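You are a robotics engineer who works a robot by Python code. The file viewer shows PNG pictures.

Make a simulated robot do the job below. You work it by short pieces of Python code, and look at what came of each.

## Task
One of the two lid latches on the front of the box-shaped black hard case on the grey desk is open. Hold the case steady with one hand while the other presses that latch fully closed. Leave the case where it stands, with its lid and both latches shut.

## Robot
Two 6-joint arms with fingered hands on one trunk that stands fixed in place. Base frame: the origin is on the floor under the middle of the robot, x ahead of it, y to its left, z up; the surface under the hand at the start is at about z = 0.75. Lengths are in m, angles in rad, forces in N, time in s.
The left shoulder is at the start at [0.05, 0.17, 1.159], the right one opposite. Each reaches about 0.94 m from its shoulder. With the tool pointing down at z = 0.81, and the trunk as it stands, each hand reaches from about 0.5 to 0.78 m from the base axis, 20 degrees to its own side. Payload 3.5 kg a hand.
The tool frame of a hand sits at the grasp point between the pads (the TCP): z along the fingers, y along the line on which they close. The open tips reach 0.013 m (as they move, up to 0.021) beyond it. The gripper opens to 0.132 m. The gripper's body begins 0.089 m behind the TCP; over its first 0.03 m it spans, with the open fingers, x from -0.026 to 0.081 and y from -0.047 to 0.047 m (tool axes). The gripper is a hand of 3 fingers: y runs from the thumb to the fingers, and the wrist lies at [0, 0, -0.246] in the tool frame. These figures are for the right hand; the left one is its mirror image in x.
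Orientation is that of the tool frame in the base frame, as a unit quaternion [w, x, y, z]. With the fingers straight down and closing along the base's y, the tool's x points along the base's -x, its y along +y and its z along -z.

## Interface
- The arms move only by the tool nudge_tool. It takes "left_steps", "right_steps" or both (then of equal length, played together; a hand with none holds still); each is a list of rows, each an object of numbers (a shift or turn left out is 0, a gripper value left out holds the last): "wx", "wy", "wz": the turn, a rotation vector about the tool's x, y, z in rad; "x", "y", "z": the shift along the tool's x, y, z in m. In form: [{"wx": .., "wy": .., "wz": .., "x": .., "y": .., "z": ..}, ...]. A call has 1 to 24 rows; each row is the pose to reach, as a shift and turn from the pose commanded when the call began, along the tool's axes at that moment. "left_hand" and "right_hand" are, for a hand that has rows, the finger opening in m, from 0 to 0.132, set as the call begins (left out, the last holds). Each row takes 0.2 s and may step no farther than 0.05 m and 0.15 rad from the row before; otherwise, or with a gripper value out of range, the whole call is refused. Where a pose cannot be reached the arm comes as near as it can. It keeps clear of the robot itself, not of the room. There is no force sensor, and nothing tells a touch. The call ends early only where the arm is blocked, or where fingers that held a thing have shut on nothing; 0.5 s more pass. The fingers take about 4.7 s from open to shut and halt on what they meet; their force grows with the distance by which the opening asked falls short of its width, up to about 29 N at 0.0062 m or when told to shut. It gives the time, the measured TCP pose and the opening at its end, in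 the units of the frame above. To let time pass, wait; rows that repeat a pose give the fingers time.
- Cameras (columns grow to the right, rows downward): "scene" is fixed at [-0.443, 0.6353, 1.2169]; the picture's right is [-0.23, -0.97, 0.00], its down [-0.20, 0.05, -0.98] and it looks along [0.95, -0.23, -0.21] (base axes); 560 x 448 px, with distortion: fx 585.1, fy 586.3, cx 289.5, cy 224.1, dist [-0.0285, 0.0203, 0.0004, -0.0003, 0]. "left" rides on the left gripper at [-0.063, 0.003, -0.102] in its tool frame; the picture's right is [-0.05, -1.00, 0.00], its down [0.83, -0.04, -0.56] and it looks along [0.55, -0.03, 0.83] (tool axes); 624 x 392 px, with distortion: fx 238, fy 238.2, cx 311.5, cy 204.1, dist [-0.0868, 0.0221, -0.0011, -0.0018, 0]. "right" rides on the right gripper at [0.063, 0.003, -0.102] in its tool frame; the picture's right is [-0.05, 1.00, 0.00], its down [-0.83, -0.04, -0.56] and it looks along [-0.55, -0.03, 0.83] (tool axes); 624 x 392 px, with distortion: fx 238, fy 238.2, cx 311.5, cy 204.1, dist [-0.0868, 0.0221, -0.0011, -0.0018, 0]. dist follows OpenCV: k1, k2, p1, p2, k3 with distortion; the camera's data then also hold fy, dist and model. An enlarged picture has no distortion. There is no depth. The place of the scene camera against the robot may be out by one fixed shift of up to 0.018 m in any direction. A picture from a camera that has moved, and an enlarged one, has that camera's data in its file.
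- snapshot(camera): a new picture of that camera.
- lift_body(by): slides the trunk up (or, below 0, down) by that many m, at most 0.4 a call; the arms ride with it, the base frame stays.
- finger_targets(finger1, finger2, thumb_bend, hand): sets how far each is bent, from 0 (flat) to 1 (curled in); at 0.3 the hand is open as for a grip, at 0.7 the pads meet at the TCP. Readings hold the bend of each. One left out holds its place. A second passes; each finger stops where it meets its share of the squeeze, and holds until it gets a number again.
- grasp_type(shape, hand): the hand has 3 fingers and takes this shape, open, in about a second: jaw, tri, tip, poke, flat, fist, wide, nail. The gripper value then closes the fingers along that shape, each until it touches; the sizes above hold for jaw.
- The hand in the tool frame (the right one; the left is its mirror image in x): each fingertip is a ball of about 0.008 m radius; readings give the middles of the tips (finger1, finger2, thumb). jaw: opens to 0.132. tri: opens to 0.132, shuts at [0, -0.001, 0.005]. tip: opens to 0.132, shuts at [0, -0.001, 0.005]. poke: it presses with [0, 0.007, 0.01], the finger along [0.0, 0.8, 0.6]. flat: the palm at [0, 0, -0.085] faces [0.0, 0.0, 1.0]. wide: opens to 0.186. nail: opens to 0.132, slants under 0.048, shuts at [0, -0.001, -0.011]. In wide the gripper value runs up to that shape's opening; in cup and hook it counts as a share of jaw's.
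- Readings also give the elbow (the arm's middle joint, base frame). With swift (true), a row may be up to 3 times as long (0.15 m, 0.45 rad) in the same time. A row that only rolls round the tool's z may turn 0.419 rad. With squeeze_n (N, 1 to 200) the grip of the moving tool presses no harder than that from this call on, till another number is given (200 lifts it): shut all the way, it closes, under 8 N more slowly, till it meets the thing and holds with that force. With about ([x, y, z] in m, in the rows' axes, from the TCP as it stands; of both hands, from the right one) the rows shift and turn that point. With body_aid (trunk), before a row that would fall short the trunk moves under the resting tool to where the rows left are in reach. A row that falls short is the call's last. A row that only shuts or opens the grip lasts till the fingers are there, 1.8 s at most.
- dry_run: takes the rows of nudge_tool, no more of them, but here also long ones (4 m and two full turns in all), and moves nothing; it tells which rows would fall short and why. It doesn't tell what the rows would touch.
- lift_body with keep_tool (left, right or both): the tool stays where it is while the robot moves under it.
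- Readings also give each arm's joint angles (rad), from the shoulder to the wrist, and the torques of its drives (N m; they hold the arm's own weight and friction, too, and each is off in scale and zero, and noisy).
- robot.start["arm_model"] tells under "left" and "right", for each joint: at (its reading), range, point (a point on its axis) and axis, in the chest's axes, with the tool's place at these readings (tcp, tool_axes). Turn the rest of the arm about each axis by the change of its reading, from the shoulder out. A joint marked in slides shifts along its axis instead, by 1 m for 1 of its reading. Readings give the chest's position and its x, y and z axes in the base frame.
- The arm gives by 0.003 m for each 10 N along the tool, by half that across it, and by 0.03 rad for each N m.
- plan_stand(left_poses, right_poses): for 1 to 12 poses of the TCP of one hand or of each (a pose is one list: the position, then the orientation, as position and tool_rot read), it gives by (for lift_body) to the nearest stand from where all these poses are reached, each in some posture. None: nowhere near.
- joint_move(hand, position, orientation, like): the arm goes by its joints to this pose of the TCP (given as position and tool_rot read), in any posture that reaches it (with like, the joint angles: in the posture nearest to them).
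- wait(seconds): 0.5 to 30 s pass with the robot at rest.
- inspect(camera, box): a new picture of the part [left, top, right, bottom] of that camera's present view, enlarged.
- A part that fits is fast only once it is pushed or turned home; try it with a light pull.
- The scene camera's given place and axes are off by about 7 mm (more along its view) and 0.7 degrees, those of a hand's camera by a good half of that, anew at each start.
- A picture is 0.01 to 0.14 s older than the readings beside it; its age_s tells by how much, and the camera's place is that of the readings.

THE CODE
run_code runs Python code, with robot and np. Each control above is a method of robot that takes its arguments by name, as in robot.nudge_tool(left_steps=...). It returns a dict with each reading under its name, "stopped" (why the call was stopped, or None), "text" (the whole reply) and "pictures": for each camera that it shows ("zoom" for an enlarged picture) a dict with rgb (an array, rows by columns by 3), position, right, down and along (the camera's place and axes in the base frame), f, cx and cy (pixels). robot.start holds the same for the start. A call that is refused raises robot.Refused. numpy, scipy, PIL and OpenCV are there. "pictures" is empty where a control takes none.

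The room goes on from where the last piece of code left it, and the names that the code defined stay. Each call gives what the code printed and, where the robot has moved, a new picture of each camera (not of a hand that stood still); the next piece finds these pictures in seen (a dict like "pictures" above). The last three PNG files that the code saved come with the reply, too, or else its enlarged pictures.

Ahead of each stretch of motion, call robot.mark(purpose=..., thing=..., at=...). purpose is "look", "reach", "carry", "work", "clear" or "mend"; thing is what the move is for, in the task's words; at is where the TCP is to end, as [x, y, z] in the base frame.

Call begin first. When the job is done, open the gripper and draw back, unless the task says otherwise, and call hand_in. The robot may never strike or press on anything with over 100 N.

Request:
begin()

```text
The code runs in /workdir/runs/start0.
time: 0.0
left_position: [0.3696, 0.4743, 1.0633]
left_tool_rot: [0.0, 0.0, 1.0, 0.0]
left_width: 0.1323
left_shape: jaw
left_bend: [0.3, 0.3, 0.3]
left_fingertips: [[-0.0129, 0.0743, 0.0061], [0.0122, 0.0744, 0.0047], [0.0006, -0.0749, 0.0038]]
left_joint angles: [0.759, 1.902, 0.0, 0.045, 0.0, -1.902, 0.812]
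left_joint torques: [0.35, 8.73, -0.12, 9.42, -0.03, -0.03, 0.01]
left_elbow: [0.3038, 0.4041, 1.278]
right_position: [0.6706, 0.0132, 1.0714]
right_tool_rot: [0.0, -0.001, 1.0, 0.0]
right_width: 0.1317
right_shape: jaw
right_bend: [0.3, 0.3, 0.3]
right_fingertips: [[0.0116, 0.0743, 0.0052], [-0.0121, 0.0742, 0.0054], [-0.001, -0.0751, 0.0044]]
right_joint angles: [-0.286, 1.813, 0.0, 0.244, 0.0, -1.813, -1.285]
right_joint torques: [0.23, 14.42, 2.05, 6.69, -0.15, -0.11, -0.21]
right_elbow: [0.577, -0.016, 1.2961]
trunk travel left (down, up): [-0.644, 0.066]
chest position: [-0.0007, 0.001, 1.1588]
chest axes: [[1.0, 0.0, -0.0001], [0.0, 1.0, -0.0006], [0.0001, 0.0006, 1.0]]
at 0 s; pictures: scene, right, left
```

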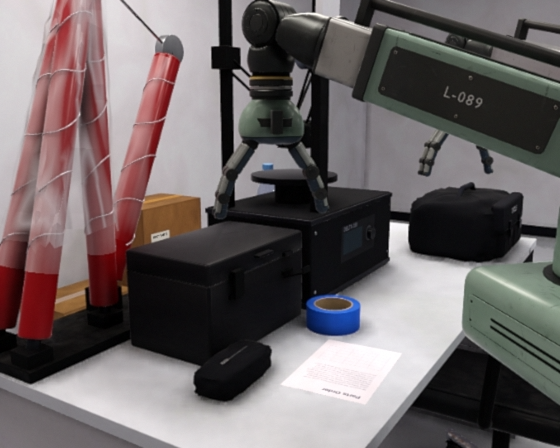

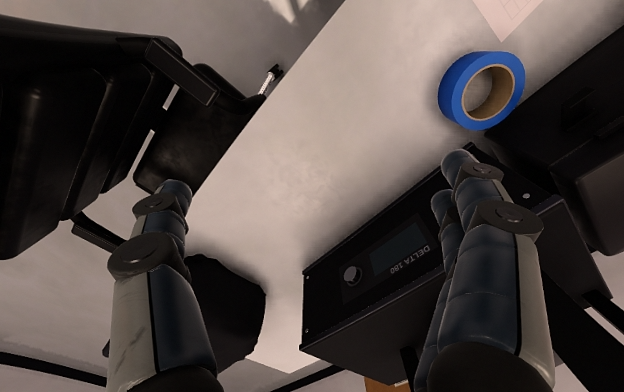

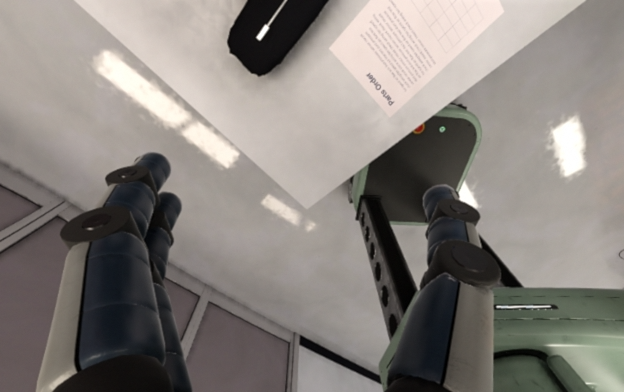

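```python
from PIL import Image
import cv2
print(robot.start.keys())
print(robot.start["arm_model"])
for k,p in robot.start["pictures"].items():
    print(k,{a:b for a,b in p.items() if a!='rgb'})
def gam(rgb,g=0.5):
    return (255*(rgb/255.0)**g).astype(np.uint8)
z1=robot.inspect(camera="scene",box=[115,200,335,376])["pictures"]["zoom"]
z2=robot.inspect(camera="scene",box=[220,235,320,315])["pictures"]["zoom"]
z3=robot.inspect(camera="right",box=[464,20,624,260])["pictures"]["zoom"]
for i,z in enumerate([z1,z2,z3]):
    Image.fromarray(gam(z['rgb'])).save(f"z{i}.png"); print({a:b for a,b in z.items() if a!='rgb'}, z['rgb'].shape)
```

```text
dict_keys(['stopped', 'text', 'time', 'left_position', 'left_tool_rot', 'left_width', 'left_shape', 'left_bend', 'left_fingertips', 'left_joint angles', 'left_joint torques', 'left_elbow', 'right_position', 'right_tool_rot', 'right_width', 'right_shape', 'right_bend', 'right_fingertips', 'right_joint angles', 'right_joint torques', 'right_elbow', 'trunk travel left (down, up)', 'chest position', 'chest axes', 'pictures', 'arm_model'])
{'left': {'at': [0.75939, 1.90206, 0.00017, 0.04573, -0.00035, -1.90171, 0.81088], 'range': [[-1.8675, 1.8675], [0.66323, 2.40855], [0.0, 0.0], [0.0, 0.27925], [-2.86234, 2.86234], [-2.00713, 2.00713], [-3.00197, 3.00197]], 'point': [[0.0499, 0.1694, -0.1292], [0.0499, 0.1693, 0.0008], [0.2557, 0.3646, 0.0985], [0.3008, 0.4074, 0.1199], [0.3008, 0.4074, 0.1199], [0.3694, 0.4725, 0.1525], [0.3694, 0.4726, 0.0875]], 'axis': [[-0.0001, -0.0006, 1.0], [0.6885, -0.7253, -0.0004], [0.0, 0.0, 0.0], [0.6858, 0.6508, 0.3257], [-0.6858, -0.6508, -0.3257], [0.6885, -0.7252, -0.0006], [-0.0002, -0.001, 1.0]], 'slides': [False, False, False, True, False, False, False], 'tcp': [0.3694, 0.4728, -0.0938], 'tool_axes':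 [[-1.0, 0.0004, -0.0002], [0.0004, 1.0, 0.001], [0.0002, 0.001, -1.0]]}, 'right': {'at': [-0.28571, 1.81357, 0.0, 0.2447, 0.0, -1.8134, -1.28491], 'range': [[-1.8675, 1.8675], [0.66323, 2.40855], [0.0, 0.0], [0.0, 0.27925], [-2.86234, 2.86234], [-2.00713, 2.00713], [-3.00197, 3.00197]], 'point': [[0.0499, -0.1706, -0.1294], [0.0499, -0.1707, 0.0006], [0.3293, -0.0886, 0.0728], [0.5758, -0.0162, 0.1364], [0.5758, -0.0162, 0.1364], [0.669, 0.0111, 0.1605], [0.669, 0.0112, 0.0955]], 'axis': [[0.0001, 0.0006, -1.0], [0.2819, -0.9594, -0.0005], [0.0, 0.0, 0.0], [0.9313, 0.2735, 0.2405], [0.9313, 0.2735, 0.2405], [0.2819, -0.9595, -0.0005], [0.0001, 0.0005, -1.0]], 'slides': [False, False, False, True, False, False, False], 'tcp': [0.669, 0.0113, -0.0858], 'tool_axes': [[-1.0, 0.0001, -0.0001], [0.0001, 1.0, 0.0005], [0.0001, 0.0005, -1.0]]}}
scene {'position': array([-0.443 ,  0.6353,  1.2169]), 'right': array([-0.2306, -0.9731,  0.    ]), 'down': array([-0.2028,  0.048 , -0.978 ]), 'along': array([ 0.9517, -0.2255, -0.2084]), 'f': 585.1, 'cx': 289.5, 'cy': 224.1, 'fy': 586.3, 'dist': array([-0.0285,  0.0203,  0.0004, -0.0003,  0.    ]), 'model': 'radial', 'age_s': 0.066}
right {'position': array([0.6064, 0.0155, 1.1729]), 'right': array([ 0.0522,  0.9986, -0.0034]), 'down': array([ 0.8307, -0.0416,  0.5551]), 'along': array([ 0.5542, -0.0318, -0.8318]), 'f': 238.0, 'cx': 311.5, 'cy': 204.1, 'fy': 238.2, 'dist': array([-0.0868,  0.0221, -0.0011, -0.0018,  0.    ]), 'model': 'radial', 'age_s': 0.033}
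left {'position': array([0.4318, 0.4775, 1.1636]), 'right': array([ 0.0502, -0.9988, -0.0015]), 'down': array([-0.8308, -0.0427,  0.5549]), 'along': array([-0.5542, -0.0266, -0.8319]), 'f': 238.0, 'cx': 311.5, 'cy': 204.1, 'fy': 238.2, 'dist': array([-0.0868,  0.0221, -0.0011, -0.0018,  0.    ]), 'model': 'radial', 'age_s': 0.037}
{'position': array([-0.443 ,  0.6353,  1.2169]), 'right': array([-0.2306, -0.9731,  0.    ]), 'down': array([-0.2028,  0.048 , -0.978 ]), 'along': array([ 0.9517, -0.2255, -0.2084]), 'f': 1478.8, 'cx': 443.5, 'cy': 60.9, 'age_s': 0.066} (445, 560, 3)
{'position': array([-0.443 ,  0.6353,  1.2169]), 'right': array([-0.2306, -0.9731,  0.    ]), 'down': array([-0.2028,  0.048 , -0.978 ]), 'along': array([ 0.9517, -0.2255, -0.2084]), 'f': 3261.3, 'cx': 388.7, 'cy': -60.6, 'age_s': 0.066} (445, 560, 3)
{'position': array([0.6064, 0.0155, 1.1729]), 'right': array([ 0.0522,  0.9986, -0.0034]), 'down': array([ 0.8307, -0.0416,  0.5551]), 'along': array([ 0.5542, -0.0318, -0.8318]), 'f': 351.4, 'cx': 93.4, 'cy': 296.7, 'age_s': 0.033} (388, 624, 3)
at 0 s; pictures: z0.png, z1.png, z2.png
```

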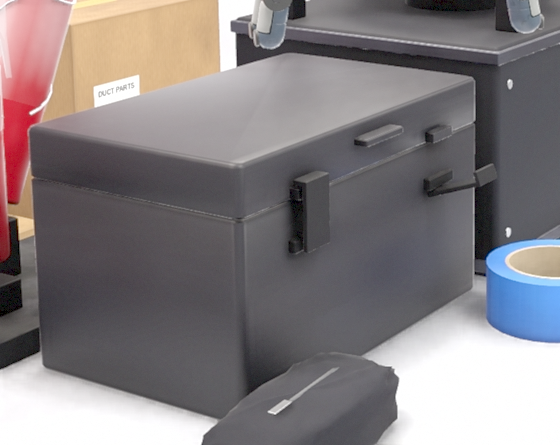

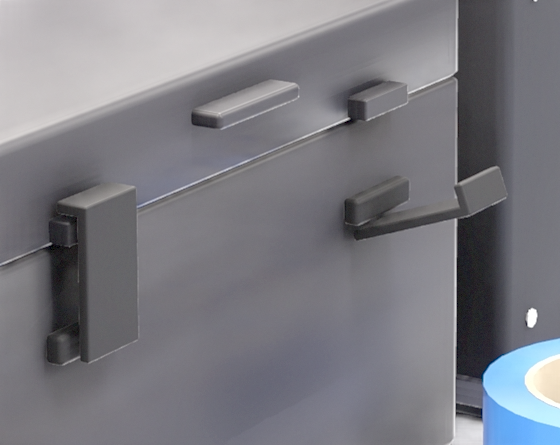

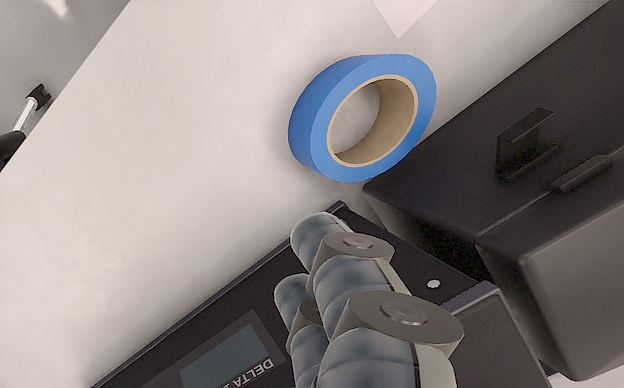

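```python
z4=robot.inspect(camera="right",box=[544,70,624,150])["pictures"]["zoom"]
z5=robot.inspect(camera="scene",box=[270,240,320,290])["pictures"]["zoom"]
def up(z,s=2,g=0.45):
    return cv2.resize(gam(z['rgb'],g),None,fx=s,fy=s,interpolation=cv2.INTER_CUBIC)
Image.fromarray(np.clip(up(z4).astype(float)*2,0,255).astype(np.uint8)).save("a.png")
Image.fromarray(up(z5)).save("b.png")
Image.fromarray(up(z1)).save("c.png")
for z in (z4,z5): print({a:b for a,b in z.items() if a!='rgb'}, z['rgb'].shape)
```

```text
{'position': array([0.6064, 0.0155, 1.1729]), 'right': array([ 0.0522,  0.9986, -0.0034]), 'down': array([ 0.8307, -0.0416,  0.5551]), 'along': array([ 0.5542, -0.0318, -0.8318]), 'f': 1046.3, 'cx': -955.5, 'cy': 643.7, 'age_s': 0.033} (388, 624, 3)
{'position': array([-0.443 ,  0.6353,  1.2169]), 'right': array([-0.2306, -0.9731,  0.    ]), 'down': array([-0.2028,  0.048 , -0.978 ]), 'along': array([ 0.9517, -0.2255, -0.2084]), 'f': 5213.8, 'cx': 230.7, 'cy': -141.2, 'age_s': 0.066} (445, 560, 3)
at 0 s; pictures: a.png, b.png, c.png
```

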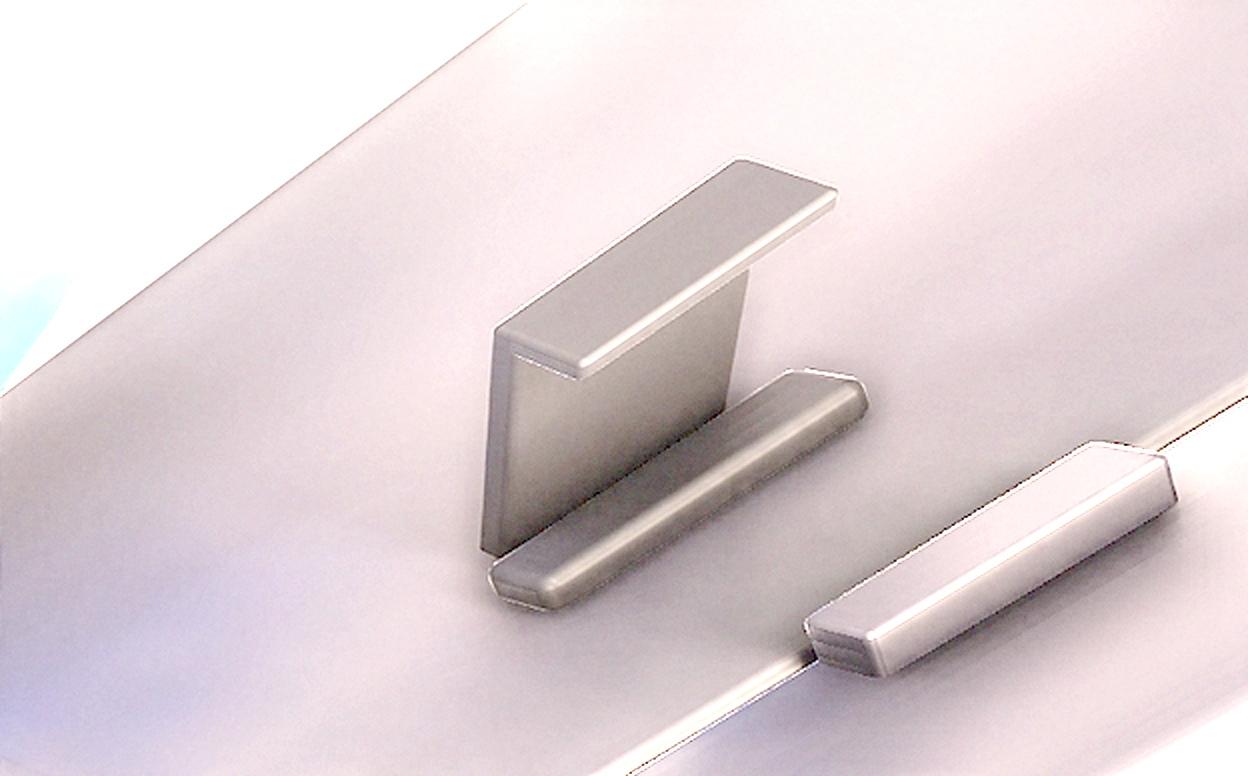

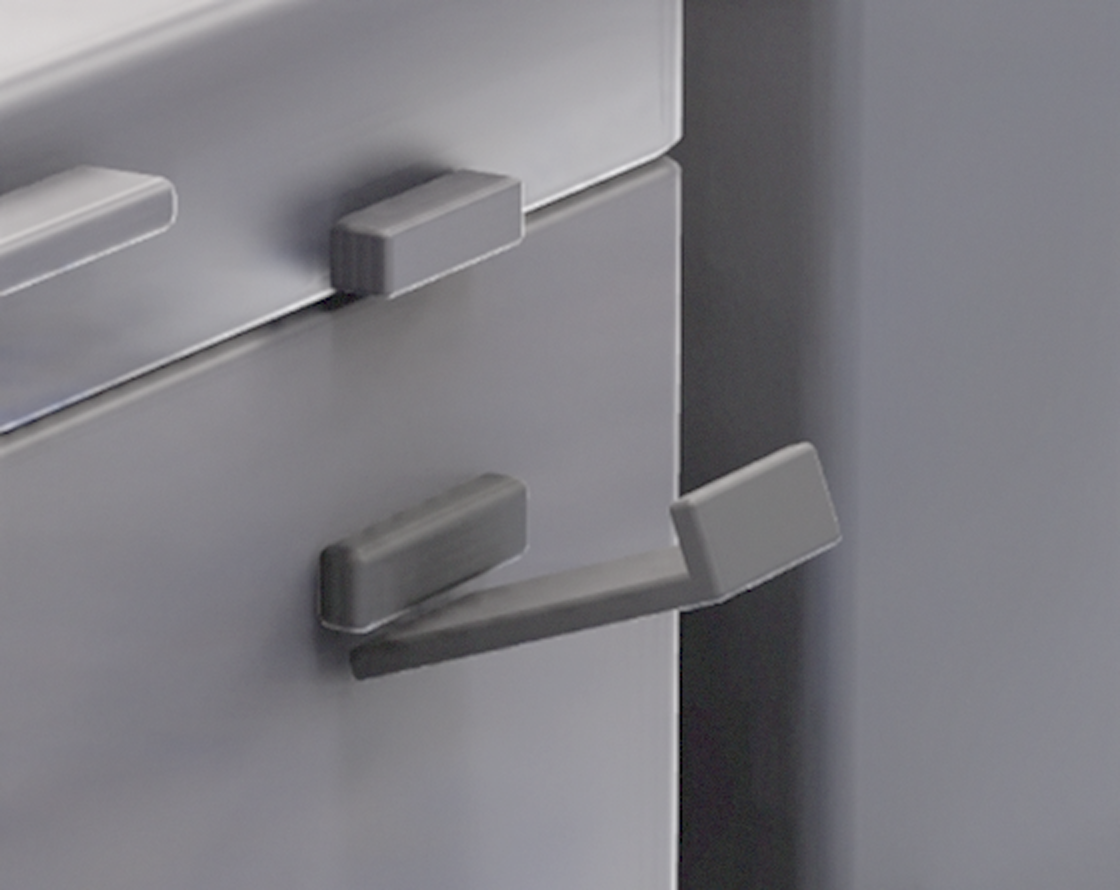

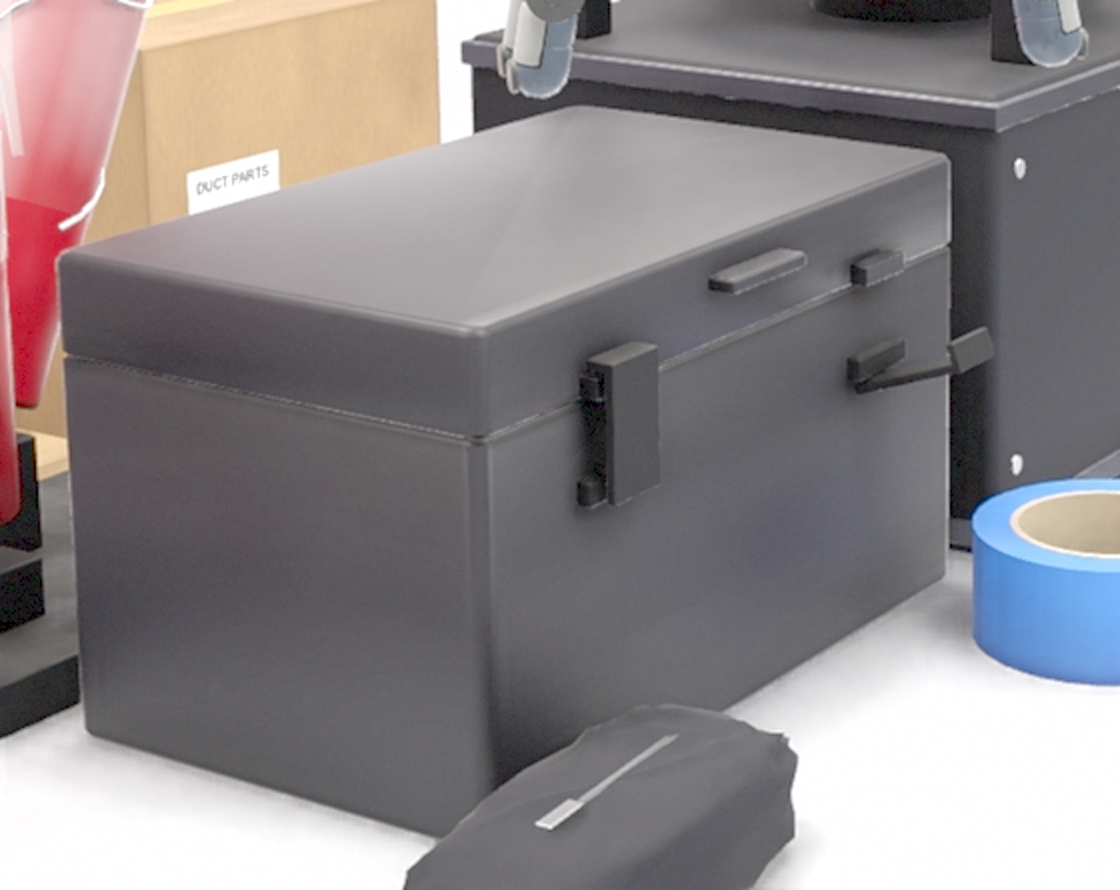

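```python
np.set_printoptions(precision=4,suppress=True)
def ray(p,u,v,s=1):
    u=(u+0.5)/s-0.5; v=(v+0.5)/s-0.5
    if 'dist' in p:
        K=np.array([[p['f'],0,p['cx']],[0,p['fy'],p['cy']],[0,0,1]])
        x,y=cv2.undistortPoints(np.array([[[u,v]]],float),K,np.array(p['dist']))[0,0]
    else:
        x=(u-p['cx'])/p['f']; y=(v-p['cy'])/p['f']
    d=p['along']+x*p['right']+y*p['down']
    return np.array(p['position']),d/np.linalg.norm(d)
def onz(r,z): return r[0]+r[1]*(z-r[0][2])/r[1][2]
def tri(*rs):
    A=np.zeros((3,3));b=np.zeros(3)
    for o,d in rs:
        M=np.eye(3)-np.outer(d,d);A+=M;b+=M@o
    X=np.linalg.solve(A,b)
    return X,[round(float(np.linalg.norm(np.cross(X-o,d))),4) for o,d in rs]
def proj(p,X,s=1):
    d=np.array(X)-p['position']; x=d@p['right']/(d@p['along']); y=d@p['down']/(d@p['along'])
    if 'dist' in p:
        k1,k2,p1,p2,k3=p['dist']; r2=x*x+y*y; f=1+k1*r2+k2*r2*r2
        x,y=x*f+2*p1*x*y+p2*(r2+2*x*x), y*f+p1*(r2+2*y*y)+2*p2*x*y
    return (np.array([p['cx']+p['f']*x,p['cy']+p.get('fy',p['f'])*y])+0.5)*s-0.5
pairs={'hook tip near':((682,503),(835,192)),'hook tip far':((810,444),(582,366)),'elbow near':((718,600),(742,158)),'elbow far':((842,540),(497,330)),
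'keeper top near':((388,235),(1166,456)),'keeper top far':((521,177),(872,638)),'keeper bot near':((388,297),(1092,442)),'keeper bot far':((523,238),(806,622)),
'hinge top near':((352,548),(862,382)),'hinge top far':((525,481),(550,587))}
for k,(a,b) in pairs.items(): print(k,*tri(ray(z5,*a,2),ray(z4,*b,2)))
print('bottom far front',*tri(ray(z1,945,575,2),ray(z3,363,186)))
print('seam far front',*tri(ray(z1,949,246,2),ray(z3,475,239)))
print('top far front',*tri(ray(z1,948,156,2),ray(z3,519,260)))
for n,uv in {'bl':(86,732),'fr':(945,575)}.items(): print(n,onz(ray(z1,*uv,2),0.75))
for z in (0.92,0.93,0.94,0.95):
  print(z,[onz(ray(z1,*uv,2),z) for uv in [(58,254),(480,330),(949,154),(580,104)]])
```

```text
hook tip near [0.6547 0.3493 0.8842] [0.0005, 0.0005]
hook tip far [0.6733 0.3294 0.8848] [0.0002, 0.0002]
elbow near [0.6516 0.3462 0.8739] [0.0, 0.0]
elbow far [0.6704 0.3266 0.8743] [0.0002, 0.0002]
keeper top near [0.6814 0.3772 0.9102] [0.0005, 0.0005]
keeper top far [0.7018 0.3566 0.9107] [0.0006, 0.0006]
keeper bot near [0.6814 0.3772 0.9029] [0.0006, 0.0006]
keeper bot far [0.7019 0.3564 0.9033] [0.0005, 0.0005]
hinge top near [0.6804 0.3814 0.8732] [0.001, 0.001]
hinge top far [0.7056 0.3553 0.8729] [0.0003, 0.0003]
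bottom far front [0.7453 0.3275 0.7522] [0.0004, 0.0004]
seam far front [0.7457 0.3265 0.901 ] [0.0001, 0.0001]
top far front [0.7461 0.3264 0.9394] [0.0013, 0.0013]
bl [0.6643 0.6901 0.75  ]
fr [0.7515 0.3262 0.75  ]
0.92 [array([0.7441, 0.6937, 0.92  ]), array([0.5956, 0.5409, 0.92  ]), array([0.8385, 0.3027, 0.92  ]), array([0.9904, 0.4524, 0.92  ])]
0.93 [array([0.7041, 0.6917, 0.93  ]), array([0.5606, 0.5441, 0.93  ]), array([0.7953, 0.3139, 0.93  ]), array([0.9421, 0.4586, 0.93  ])]
0.94 [array([0.6641, 0.6898, 0.94  ]), array([0.5256, 0.5473, 0.94  ]), array([0.7521, 0.3251, 0.94  ]), array([0.8939, 0.4648, 0.94  ])]
0.95 [array([0.6241, 0.6878, 0.95  ]), array([0.4906, 0.5505, 0.95  ]), array([0.709 , 0.3363, 0.95  ]), array([0.8456, 0.4709, 0.95  ])]
at 0 s; pictures: none, as the robot has not moved
```

```python
robot.mark(purpose="reach",thing="open lid latch",at=[0.62,0.295,0.87])
r=robot.grasp_type(shape="poke",hand="right"); print(r['text'])
z6=robot.inspect(camera="scene",box=[400,100,520,196])["pictures"]["zoom"]
Image.fromarray(up(z6,2,0.7)).save("a.png")
```

```text
time: 1.6
left_position: [0.3694, 0.4739, 1.0633]
left_tool_rot: [0.0, 0.0, 1.0, 0.0]
left_width: 0.1323
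left_shape: jaw
left_bend: [0.3, 0.3, 0.3]
left_fingertips: [[-0.0129, 0.0743, 0.0061], [0.0122, 0.0744, 0.0047], [0.0006, -0.0749, 0.0038]]
left_joint angles: [0.759, 1.902, 0.0, 0.045, 0.0, -1.902, 0.812]
left_joint torques: [0.54, 8.9, 0.0, 9.54, 0.01, 0.01, 0.04]
left_elbow: [0.3038, 0.4041, 1.278]
right_position: [0.6704, 0.0128, 1.0716]
right_tool_rot: [0.0, -0.001, 1.0, -0.001]
right_width: 0.0
right_shape: poke
right_bend: [0.72, 0.72, 1.0]
right_fingertips: [[0.0122, 0.0154, -0.0183], [-0.0118, 0.0162, -0.0185], [0.0005, 0.0252, -0.013]]
right_joint angles: [-0.286, 1.813, 0.0, 0.244, 0.0, -1.813, -1.285]
right_joint torques: [0.23, 14.49, 1.8, 6.39, -0.17, -0.11, -0.25]
right_elbow: [0.5742, -0.0175, 1.2948]
trunk travel left (down, up): [-0.644, 0.066]
chest position: [-0.0007, 0.0011, 1.1588]
chest axes: [[1.0, 0.0, -0.0001], [0.0, 1.0, -0.0006], [0.0001, 0.0006, 1.0]]
at 2 s; pictures: scene, right, a.png
```

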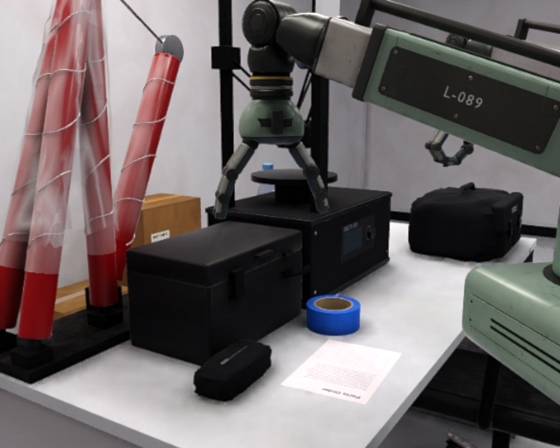

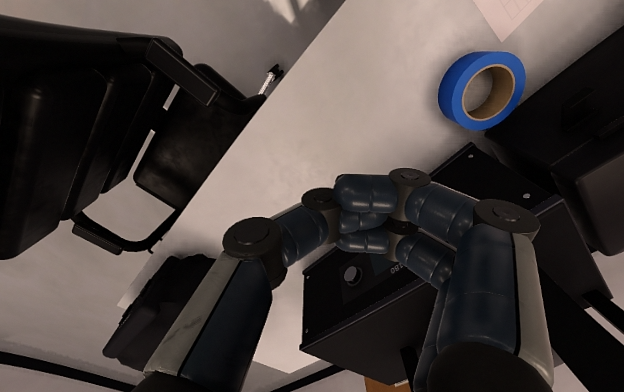

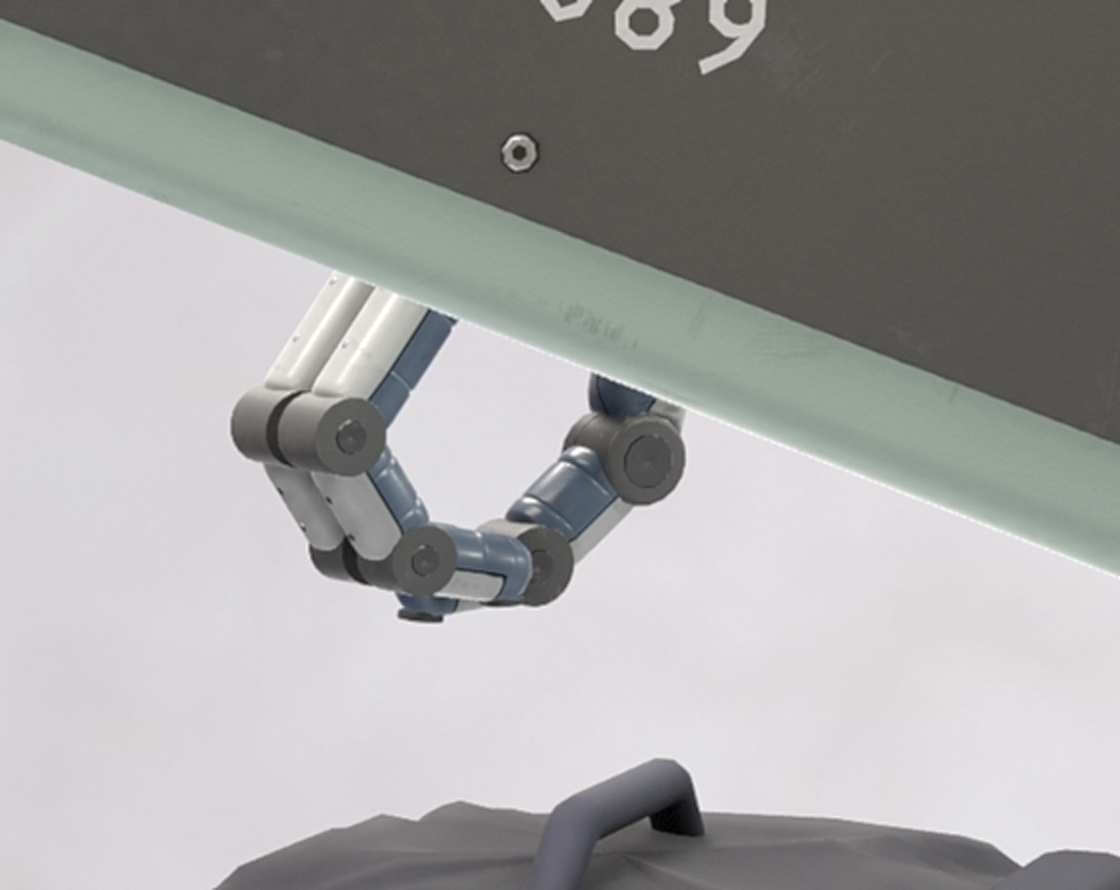

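```python
r=robot.wait(seconds=1.0)
def show(r,hands=('left','right')):
    print('t',r['time'],'stopped',r['stopped'],'chest',r['chest position'])
    for h in hands:
        for k in ('position','tool_rot','width','shape','bend','fingertips','joint angles','joint torques'):
            print(' ',h,k,np.array(r[h+'_'+k]).tolist())
show(r,['right'])
z6=robot.inspect(camera="scene",box=[400,100,520,196])["pictures"]["zoom"]
Image.fromarray(up(z6,2,0.7)).save("a.png")
```

```text
t 2.6 stopped None chest [-0.0007, 0.001, 1.1588]
  right position [0.6704, 0.0128, 1.0716]
  right tool_rot [0.0, -0.001, 1.0, -0.001]
  right width 0.0
  right shape poke
  right bend [0.72, 0.72, 1.0]
  right fingertips [[0.0126, 0.0189, -0.0216], [-0.0122, 0.0193, -0.0217], [0.0, 0.0257, -0.0201]]
  right joint angles [-0.286, 1.813, 0.0, 0.244, 0.0, -1.813, -1.285]
  right joint torques [0.4, 14.21, 2.08, 7.02, -0.2, -0.13, -0.22]
at 3 s; pictures: scene, a.png
```

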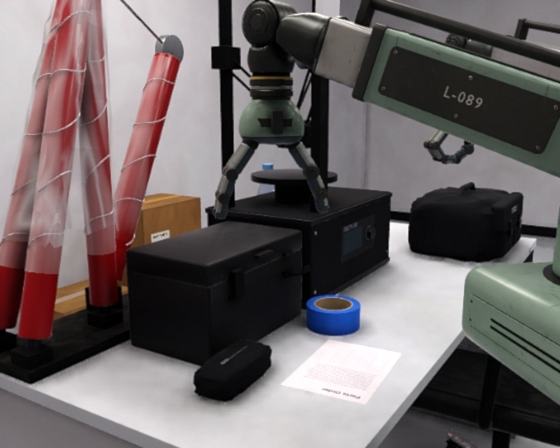

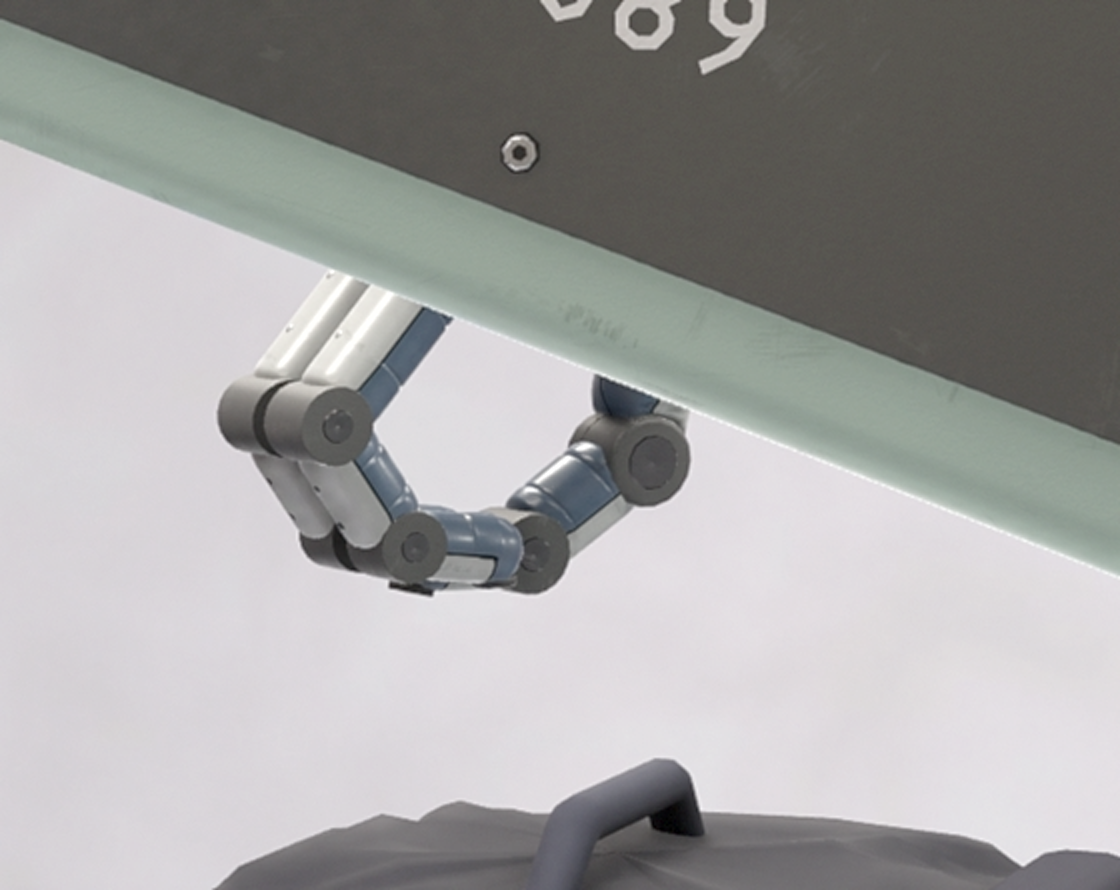

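```python
r=robot.inspect(camera="right",box=[200,130,560,356]); print(r['text'])
Image.fromarray(up(r['pictures']['zoom'],2,0.6)).save("a.png")
```

```text
1.57 times; it has an f, cx and cy of its own
at 3 s; pictures: a.png
```

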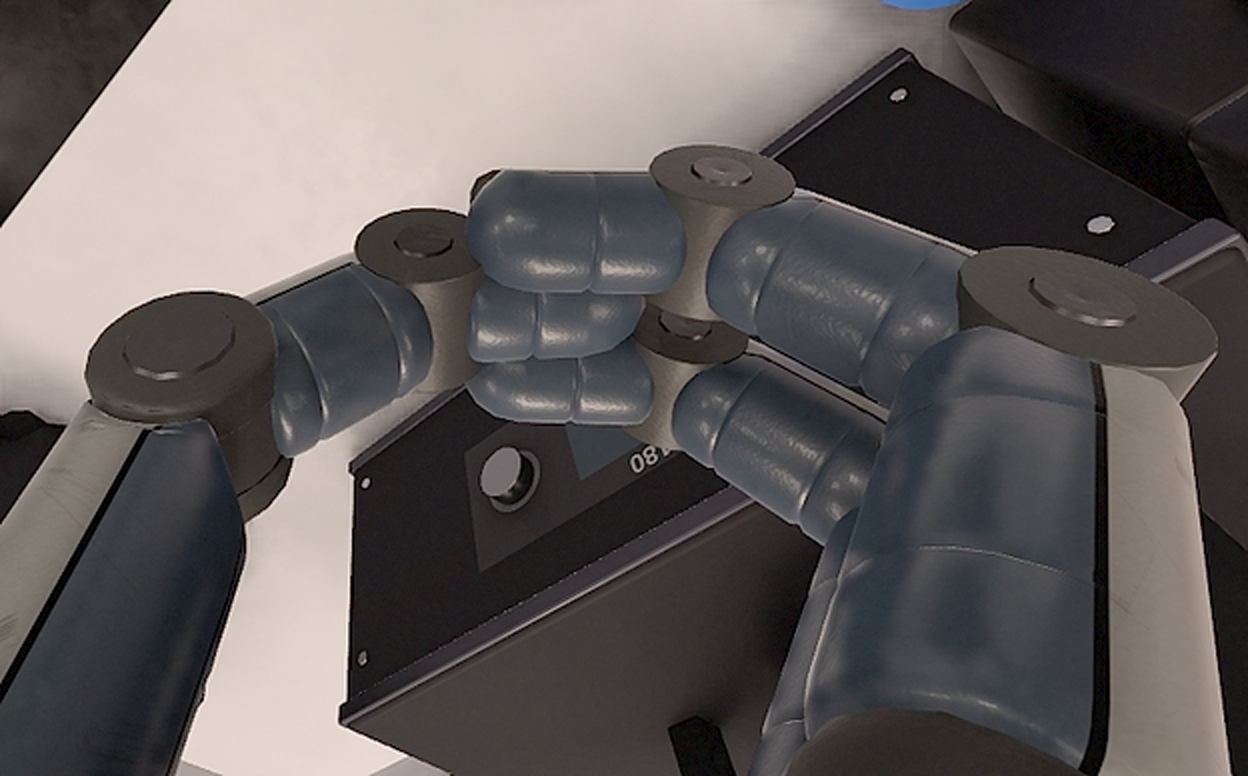

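```python
r=robot.finger_targets(thumb_bend=0.68,hand="right"); show(r,['right'])
z6=robot.inspect(camera="scene",box=[400,100,520,196])["pictures"]["zoom"]
Image.fromarray(up(z6,2,0.7)).save("a.png")
```

```text
t 4.5 stopped None chest [-0.0007, 0.001, 1.1588]
  right position [0.6704, 0.0128, 1.0716]
  right tool_rot [0.0, -0.001, 1.0, -0.001]
  right width 0.0
  right shape fingers
  right bend [0.75, 0.75, 0.94]
  right fingertips [[0.0128, 0.0143, -0.0221], [-0.0123, 0.014, -0.0234], [-0.0003, 0.0216, -0.0217]]
  right joint angles [-0.286, 1.813, 0.0, 0.244, 0.0, -1.813, -1.285]
  right joint torques [0.45, 14.68, 2.19, 6.74, -0.22, -0.1, -0.23]
at 4 s; pictures: scene, a.png
```

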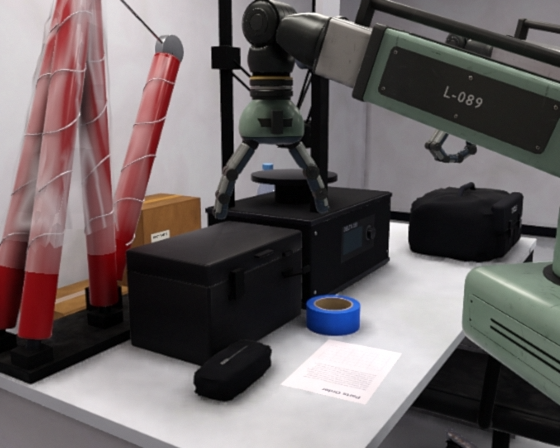

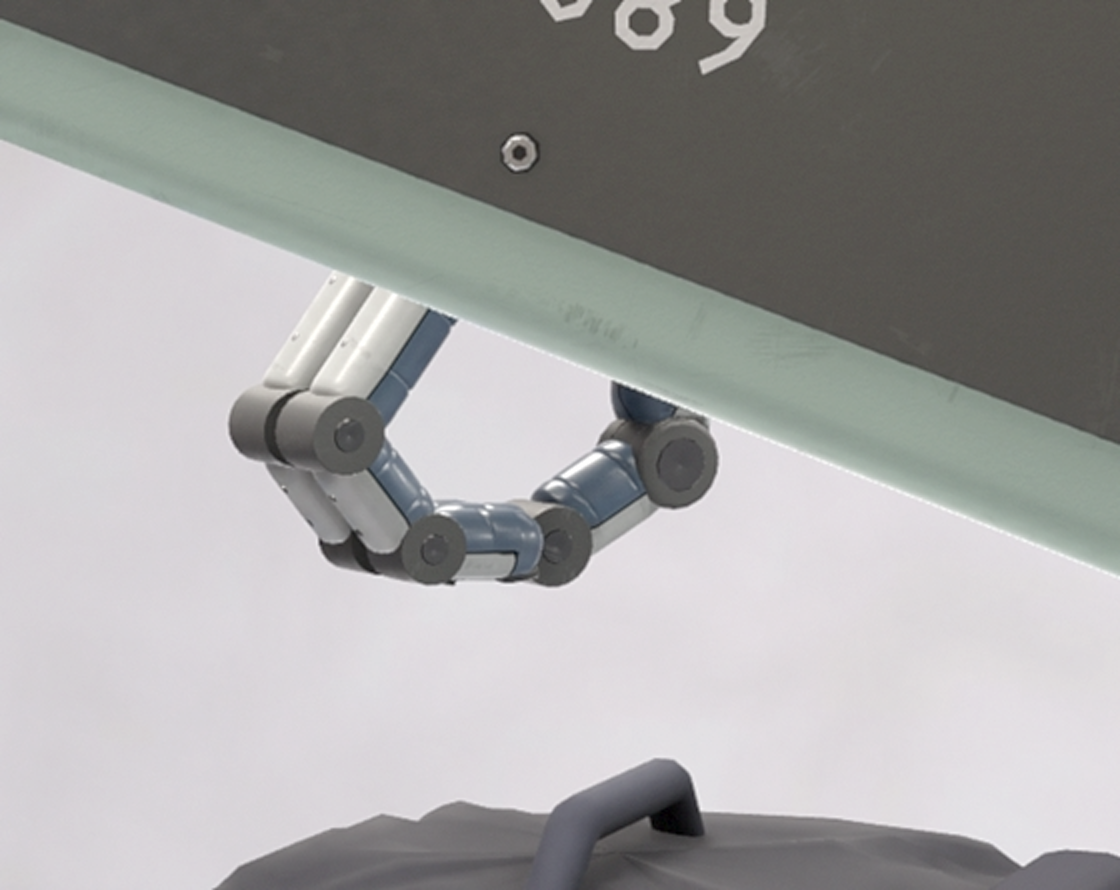

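```python
r=robot.wait(seconds=1.5); show(r,['right'])
```

```text
t 6.0 stopped None chest [-0.0007, 0.001, 1.1588]
  right position [0.6704, 0.0128, 1.0716]
  right tool_rot [0.0, -0.001, 1.0, -0.001]
  right width 0.0
  right shape fingers
  right bend [0.75, 0.75, 0.94]
  right fingertips [[0.0128, 0.0143, -0.0221], [-0.0123, 0.014, -0.0234], [-0.0003, 0.0216, -0.0217]]
  right joint angles [-0.286, 1.813, 0.0, 0.244, 0.0, -1.813, -1.285]
  right joint torques [0.43, 14.49, 2.04, 6.46, -0.23, -0.08, -0.2]
at 6 s; pictures: scene
```

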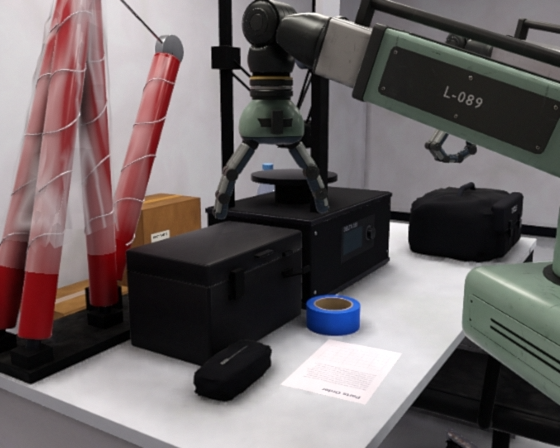

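```python
robot.mark(purpose="mend",thing="right hand's caught thumb",at=[0.6704,0.0128,1.0716])
r=robot.grasp_type(shape="jaw",hand="right"); show(r,['right'])
```

```text
t 6.8 stopped None chest [-0.0007, 0.001, 1.1588]
  right position [0.6704, 0.0128, 1.0716]
  right tool_rot [0.0, -0.001, 1.0, -0.001]
  right width 0.1306
  right shape jaw
  right bend [0.32, 0.32, 0.3]
  right fingertips [[0.0125, 0.0697, 0.0066], [-0.0121, 0.0699, 0.0064], [0.0, -0.0732, 0.0055]]
  right joint angles [-0.286, 1.813, 0.0, 0.244, 0.0, -1.813, -1.285]
  right joint torques [0.61, 14.69, 2.02, 6.69, -0.24, -0.1, -0.23]
at 7 s; pictures: scene, right
```

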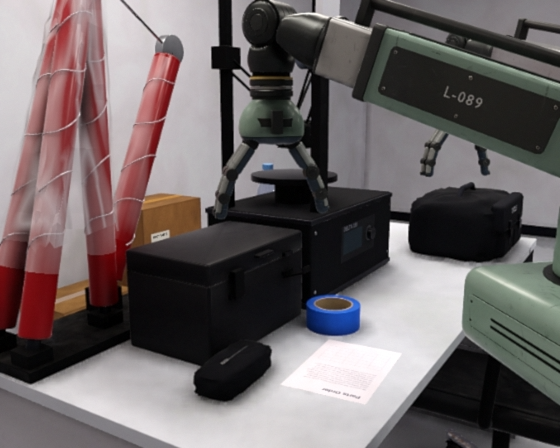

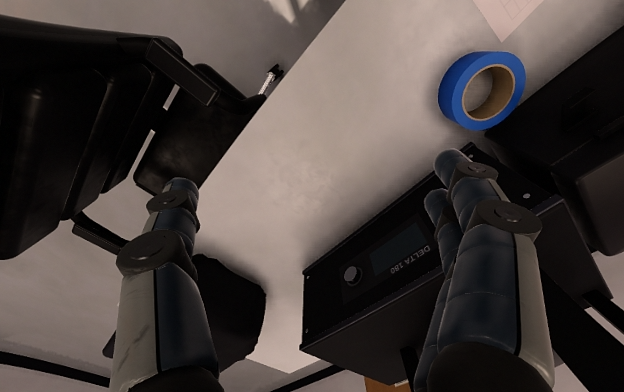

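```python
from scipy.spatial.transform import Rotation as Rot, Slerp
def Rq(q): return Rot.from_quat([q[1],q[2],q[3],q[0]])
def pose(r,h): return np.array(r[h+'_position'],float),Rq(r[h+'_tool_rot'])
def rows(base,poses):
    p0,R0=base; out=[]
    for p,R in poses:
        d=R0.inv().apply(p-p0); w=(R0.inv()*R).as_rotvec()
        out.append(dict(x=float(d[0]),y=float(d[1]),z=float(d[2]),wx=float(w[0]),wy=float(w[1]),wz=float(w[2])))
    return out
def path(a,b,n,via=None,ease=True):
    sl=Slerp([0,1],Rot.concatenate([a[1],b[1]])); out=[]
    for i in range(1,n+1):
        t=i/n
        if ease: t=0.5*t+0.5*(3*t*t-2*t**3)
        p=(1-t)*a[0]+t*b[0] if via is None else (1-t)**2*a[0]+2*t*(1-t)*np.array(via)+t*t*b[0]
        out.append((p,sl(min(t,1))))
    return out
sc=robot.start['pictures']['scene']; rc=robot.start['pictures']['right']
print('tape top centre',tri(ray(sc,333,303),ray(rc,489,93)))
print('printer top front-left',tri(ray(z1,997,105,2),ray(z3,500,288)))
Z=np.array([0,0,1.]); f=np.array([1,1,0])/2**.5; u=np.cross(f,Z)
def Rright(t):
    t=np.radians(t); z=np.cos(t)*f-np.sin(t)*Z; y=np.sin(t)*f+np.cos(t)*Z
    return Rot.from_matrix(np.c_[np.cross(y,z),y,z])
def Rleft(t):
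    t=np.radians(t); z=np.sin(t)*f-np.cos(t)*Z; y=-u
    return Rot.from_matrix(np.c_[np.cross(y,z),y,z])
L0=pose(r,'left'); R0=pose(r,'right')
L1=(np.array([0.708,0.466,0.985]),Rleft(9))
R1=(np.array([0.622,0.297,0.865]),Rright(35))
lp=path(L0,L1,20,via=[0.64,0.47,1.06]); rp=path(R0,R1,20,via=[0.59,0.22,0.95])
d=robot.dry_run(left_steps=rows(L0,lp),right_steps=rows(R0,rp)); print(d['text'])
d=robot.dry_run(left_steps=rows(L0,[L1,(L1[0]-0.045*Z,L1[1]),(L1[0]-0.045*Z,L1[1])]),right_steps=rows(R0,[R1,(np.array([0.665,0.34,0.85]),R1[1]),(np.array([0.69,0.365,0.91]),R1[1])])); print(d['text'])
for P,s in((L1,[0.05,0.17,1.159]),(R1,[0.05,-0.17,1.159])):
    w=P[0]+P[1].apply([0,0,-0.246]); print(w,np.linalg.norm(w-s))
```

```text
tape top centre (array([0.6681, 0.2784, 0.8005]), [0.0001, 0.0001])
printer top front-left (array([0.7577, 0.3018, 0.9581]), [0.0012, 0.0012])
every row is in reach
left fingertips at the last pose, as now bent (base frame): [[0.665, 0.527, 0.983], [0.648, 0.51, 0.979], [0.762, 0.413, 0.982]]
right fingertips at the last pose, as now bent (base frame): [[0.645, 0.337, 0.921], [0.662, 0.32, 0.921], [0.595, 0.271, 0.803]]
every row is in reach
left fingertips at the last pose, as now bent (base frame): [[0.665, 0.527, 0.938], [0.648, 0.51, 0.934], [0.762, 0.413, 0.937]]
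right fingertips at the last pose, as now bent (base frame): [[0.713, 0.405, 0.966], [0.73, 0.388, 0.966], [0.663, 0.338, 0.848]]
[0.6808 0.4388 1.228 ] 0.689128744415329
[0.4795 0.1545 1.0061] 0.559610516778134
at 7 s; pictures: scene
```

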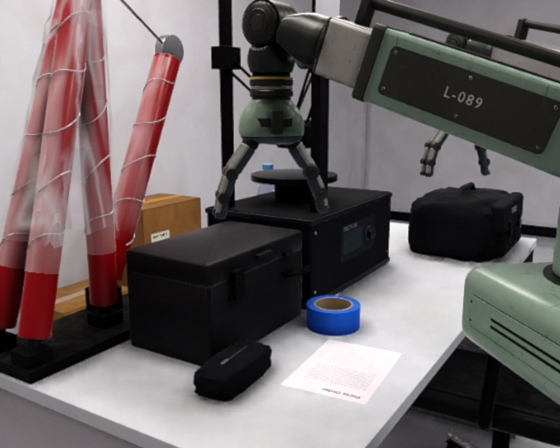

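```python
lp=path(L0,L1,23,via=[0.64,0.47,1.06]); rp=path(R0,R1,23,via=[0.59,0.22,0.97])
robot.mark(purpose="reach",thing="black hard case and its open latch",at=R1[0].tolist())
r=robot.nudge_tool(left_steps=rows(L0,lp),right_steps=rows(R0,rp),right_hand=0.0); show(r)
```

```text
t 13.0 stopped None chest [-0.0005, 0.0012, 1.1588]
  left position [0.7079, 0.4664, 0.9864]
  left tool_rot [0.074, -0.382, 0.921, 0.03]
  left width 0.1323
  left shape jaw
  left bend [0.3, 0.3, 0.3]
  left fingertips [[-0.0129, 0.0743, 0.0061], [0.0122, 0.0744, 0.0047], [0.0006, -0.0749, 0.0038]]
  left joint angles [0.4, 1.676, 0.0, 0.269, -0.061, -1.529, 1.955]
  left joint torques [0.25, 14.14, 0.03, 3.06, -0.13, 0.11, 0.07]
  right position [0.6217, 0.2959, 0.8666]
  right tool_rot [0.177, 0.34, 0.82, 0.426]
  right width 0.025
  right shape jaw
  right bend [0.71, 0.71, 0.53]
  right fingertips [[0.0122, 0.0041, 0.0056], [-0.0121, 0.0043, 0.0046], [0.0004, -0.0383, 0.004]]
  right joint angles [-0.648, 1.297, 0.0, 0.136, 0.323, -0.358, -0.382]
  right joint torques [0.46, 12.74, 2.16, -5.33, -0.11, 0.58, -0.18]
at 13 s; pictures: scene, right, left
```

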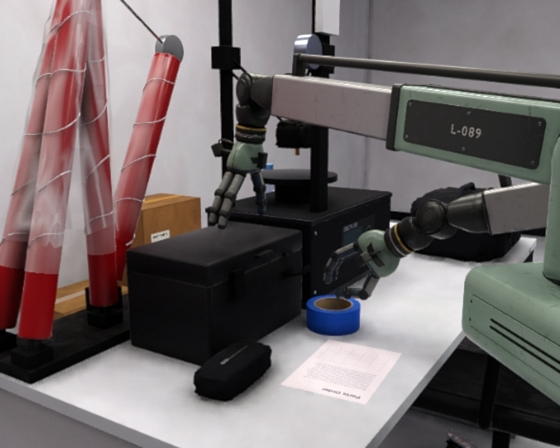

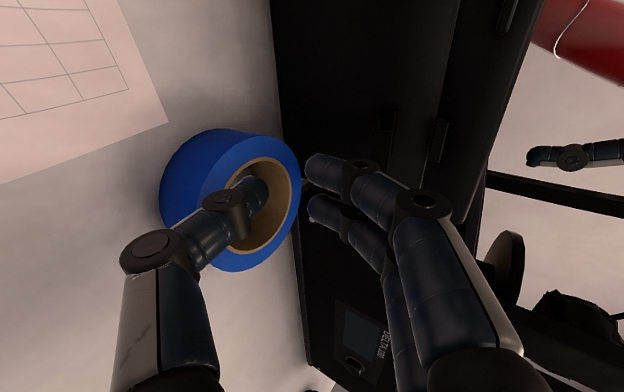

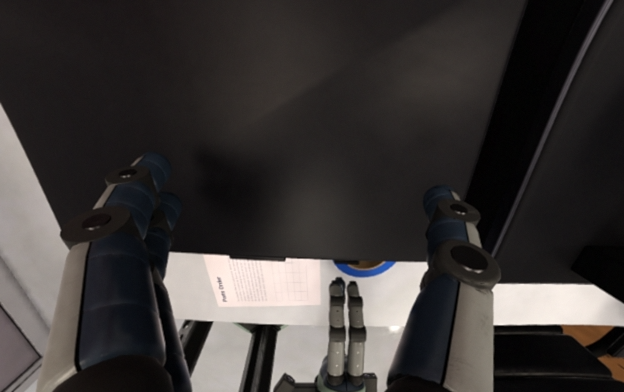

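```python
s1=dict(seen)
q=robot.inspect(camera="right",box=[340,80,500,180]); y1=q["pictures"]["zoom"]; print(q.keys())
y2=robot.inspect(camera="scene",box=[260,230,390,334])["pictures"]["zoom"]
y3=robot.inspect(camera="scene",box=[190,160,300,248])["pictures"]["zoom"]
Image.fromarray(np.clip(up(y1).astype(float)*2,0,255).astype(np.uint8)).save("a.png")
Image.fromarray(up(y2,2,0.55)).save("b.png")
Image.fromarray(up(y3,2,0.55)).save("c.png")
```

```text
dict_keys(['stopped', 'text', '3.57 times; it has an f, cx and cy of its own', 'pictures'])
at 14 s; pictures: a.png, b.png, c.png
```

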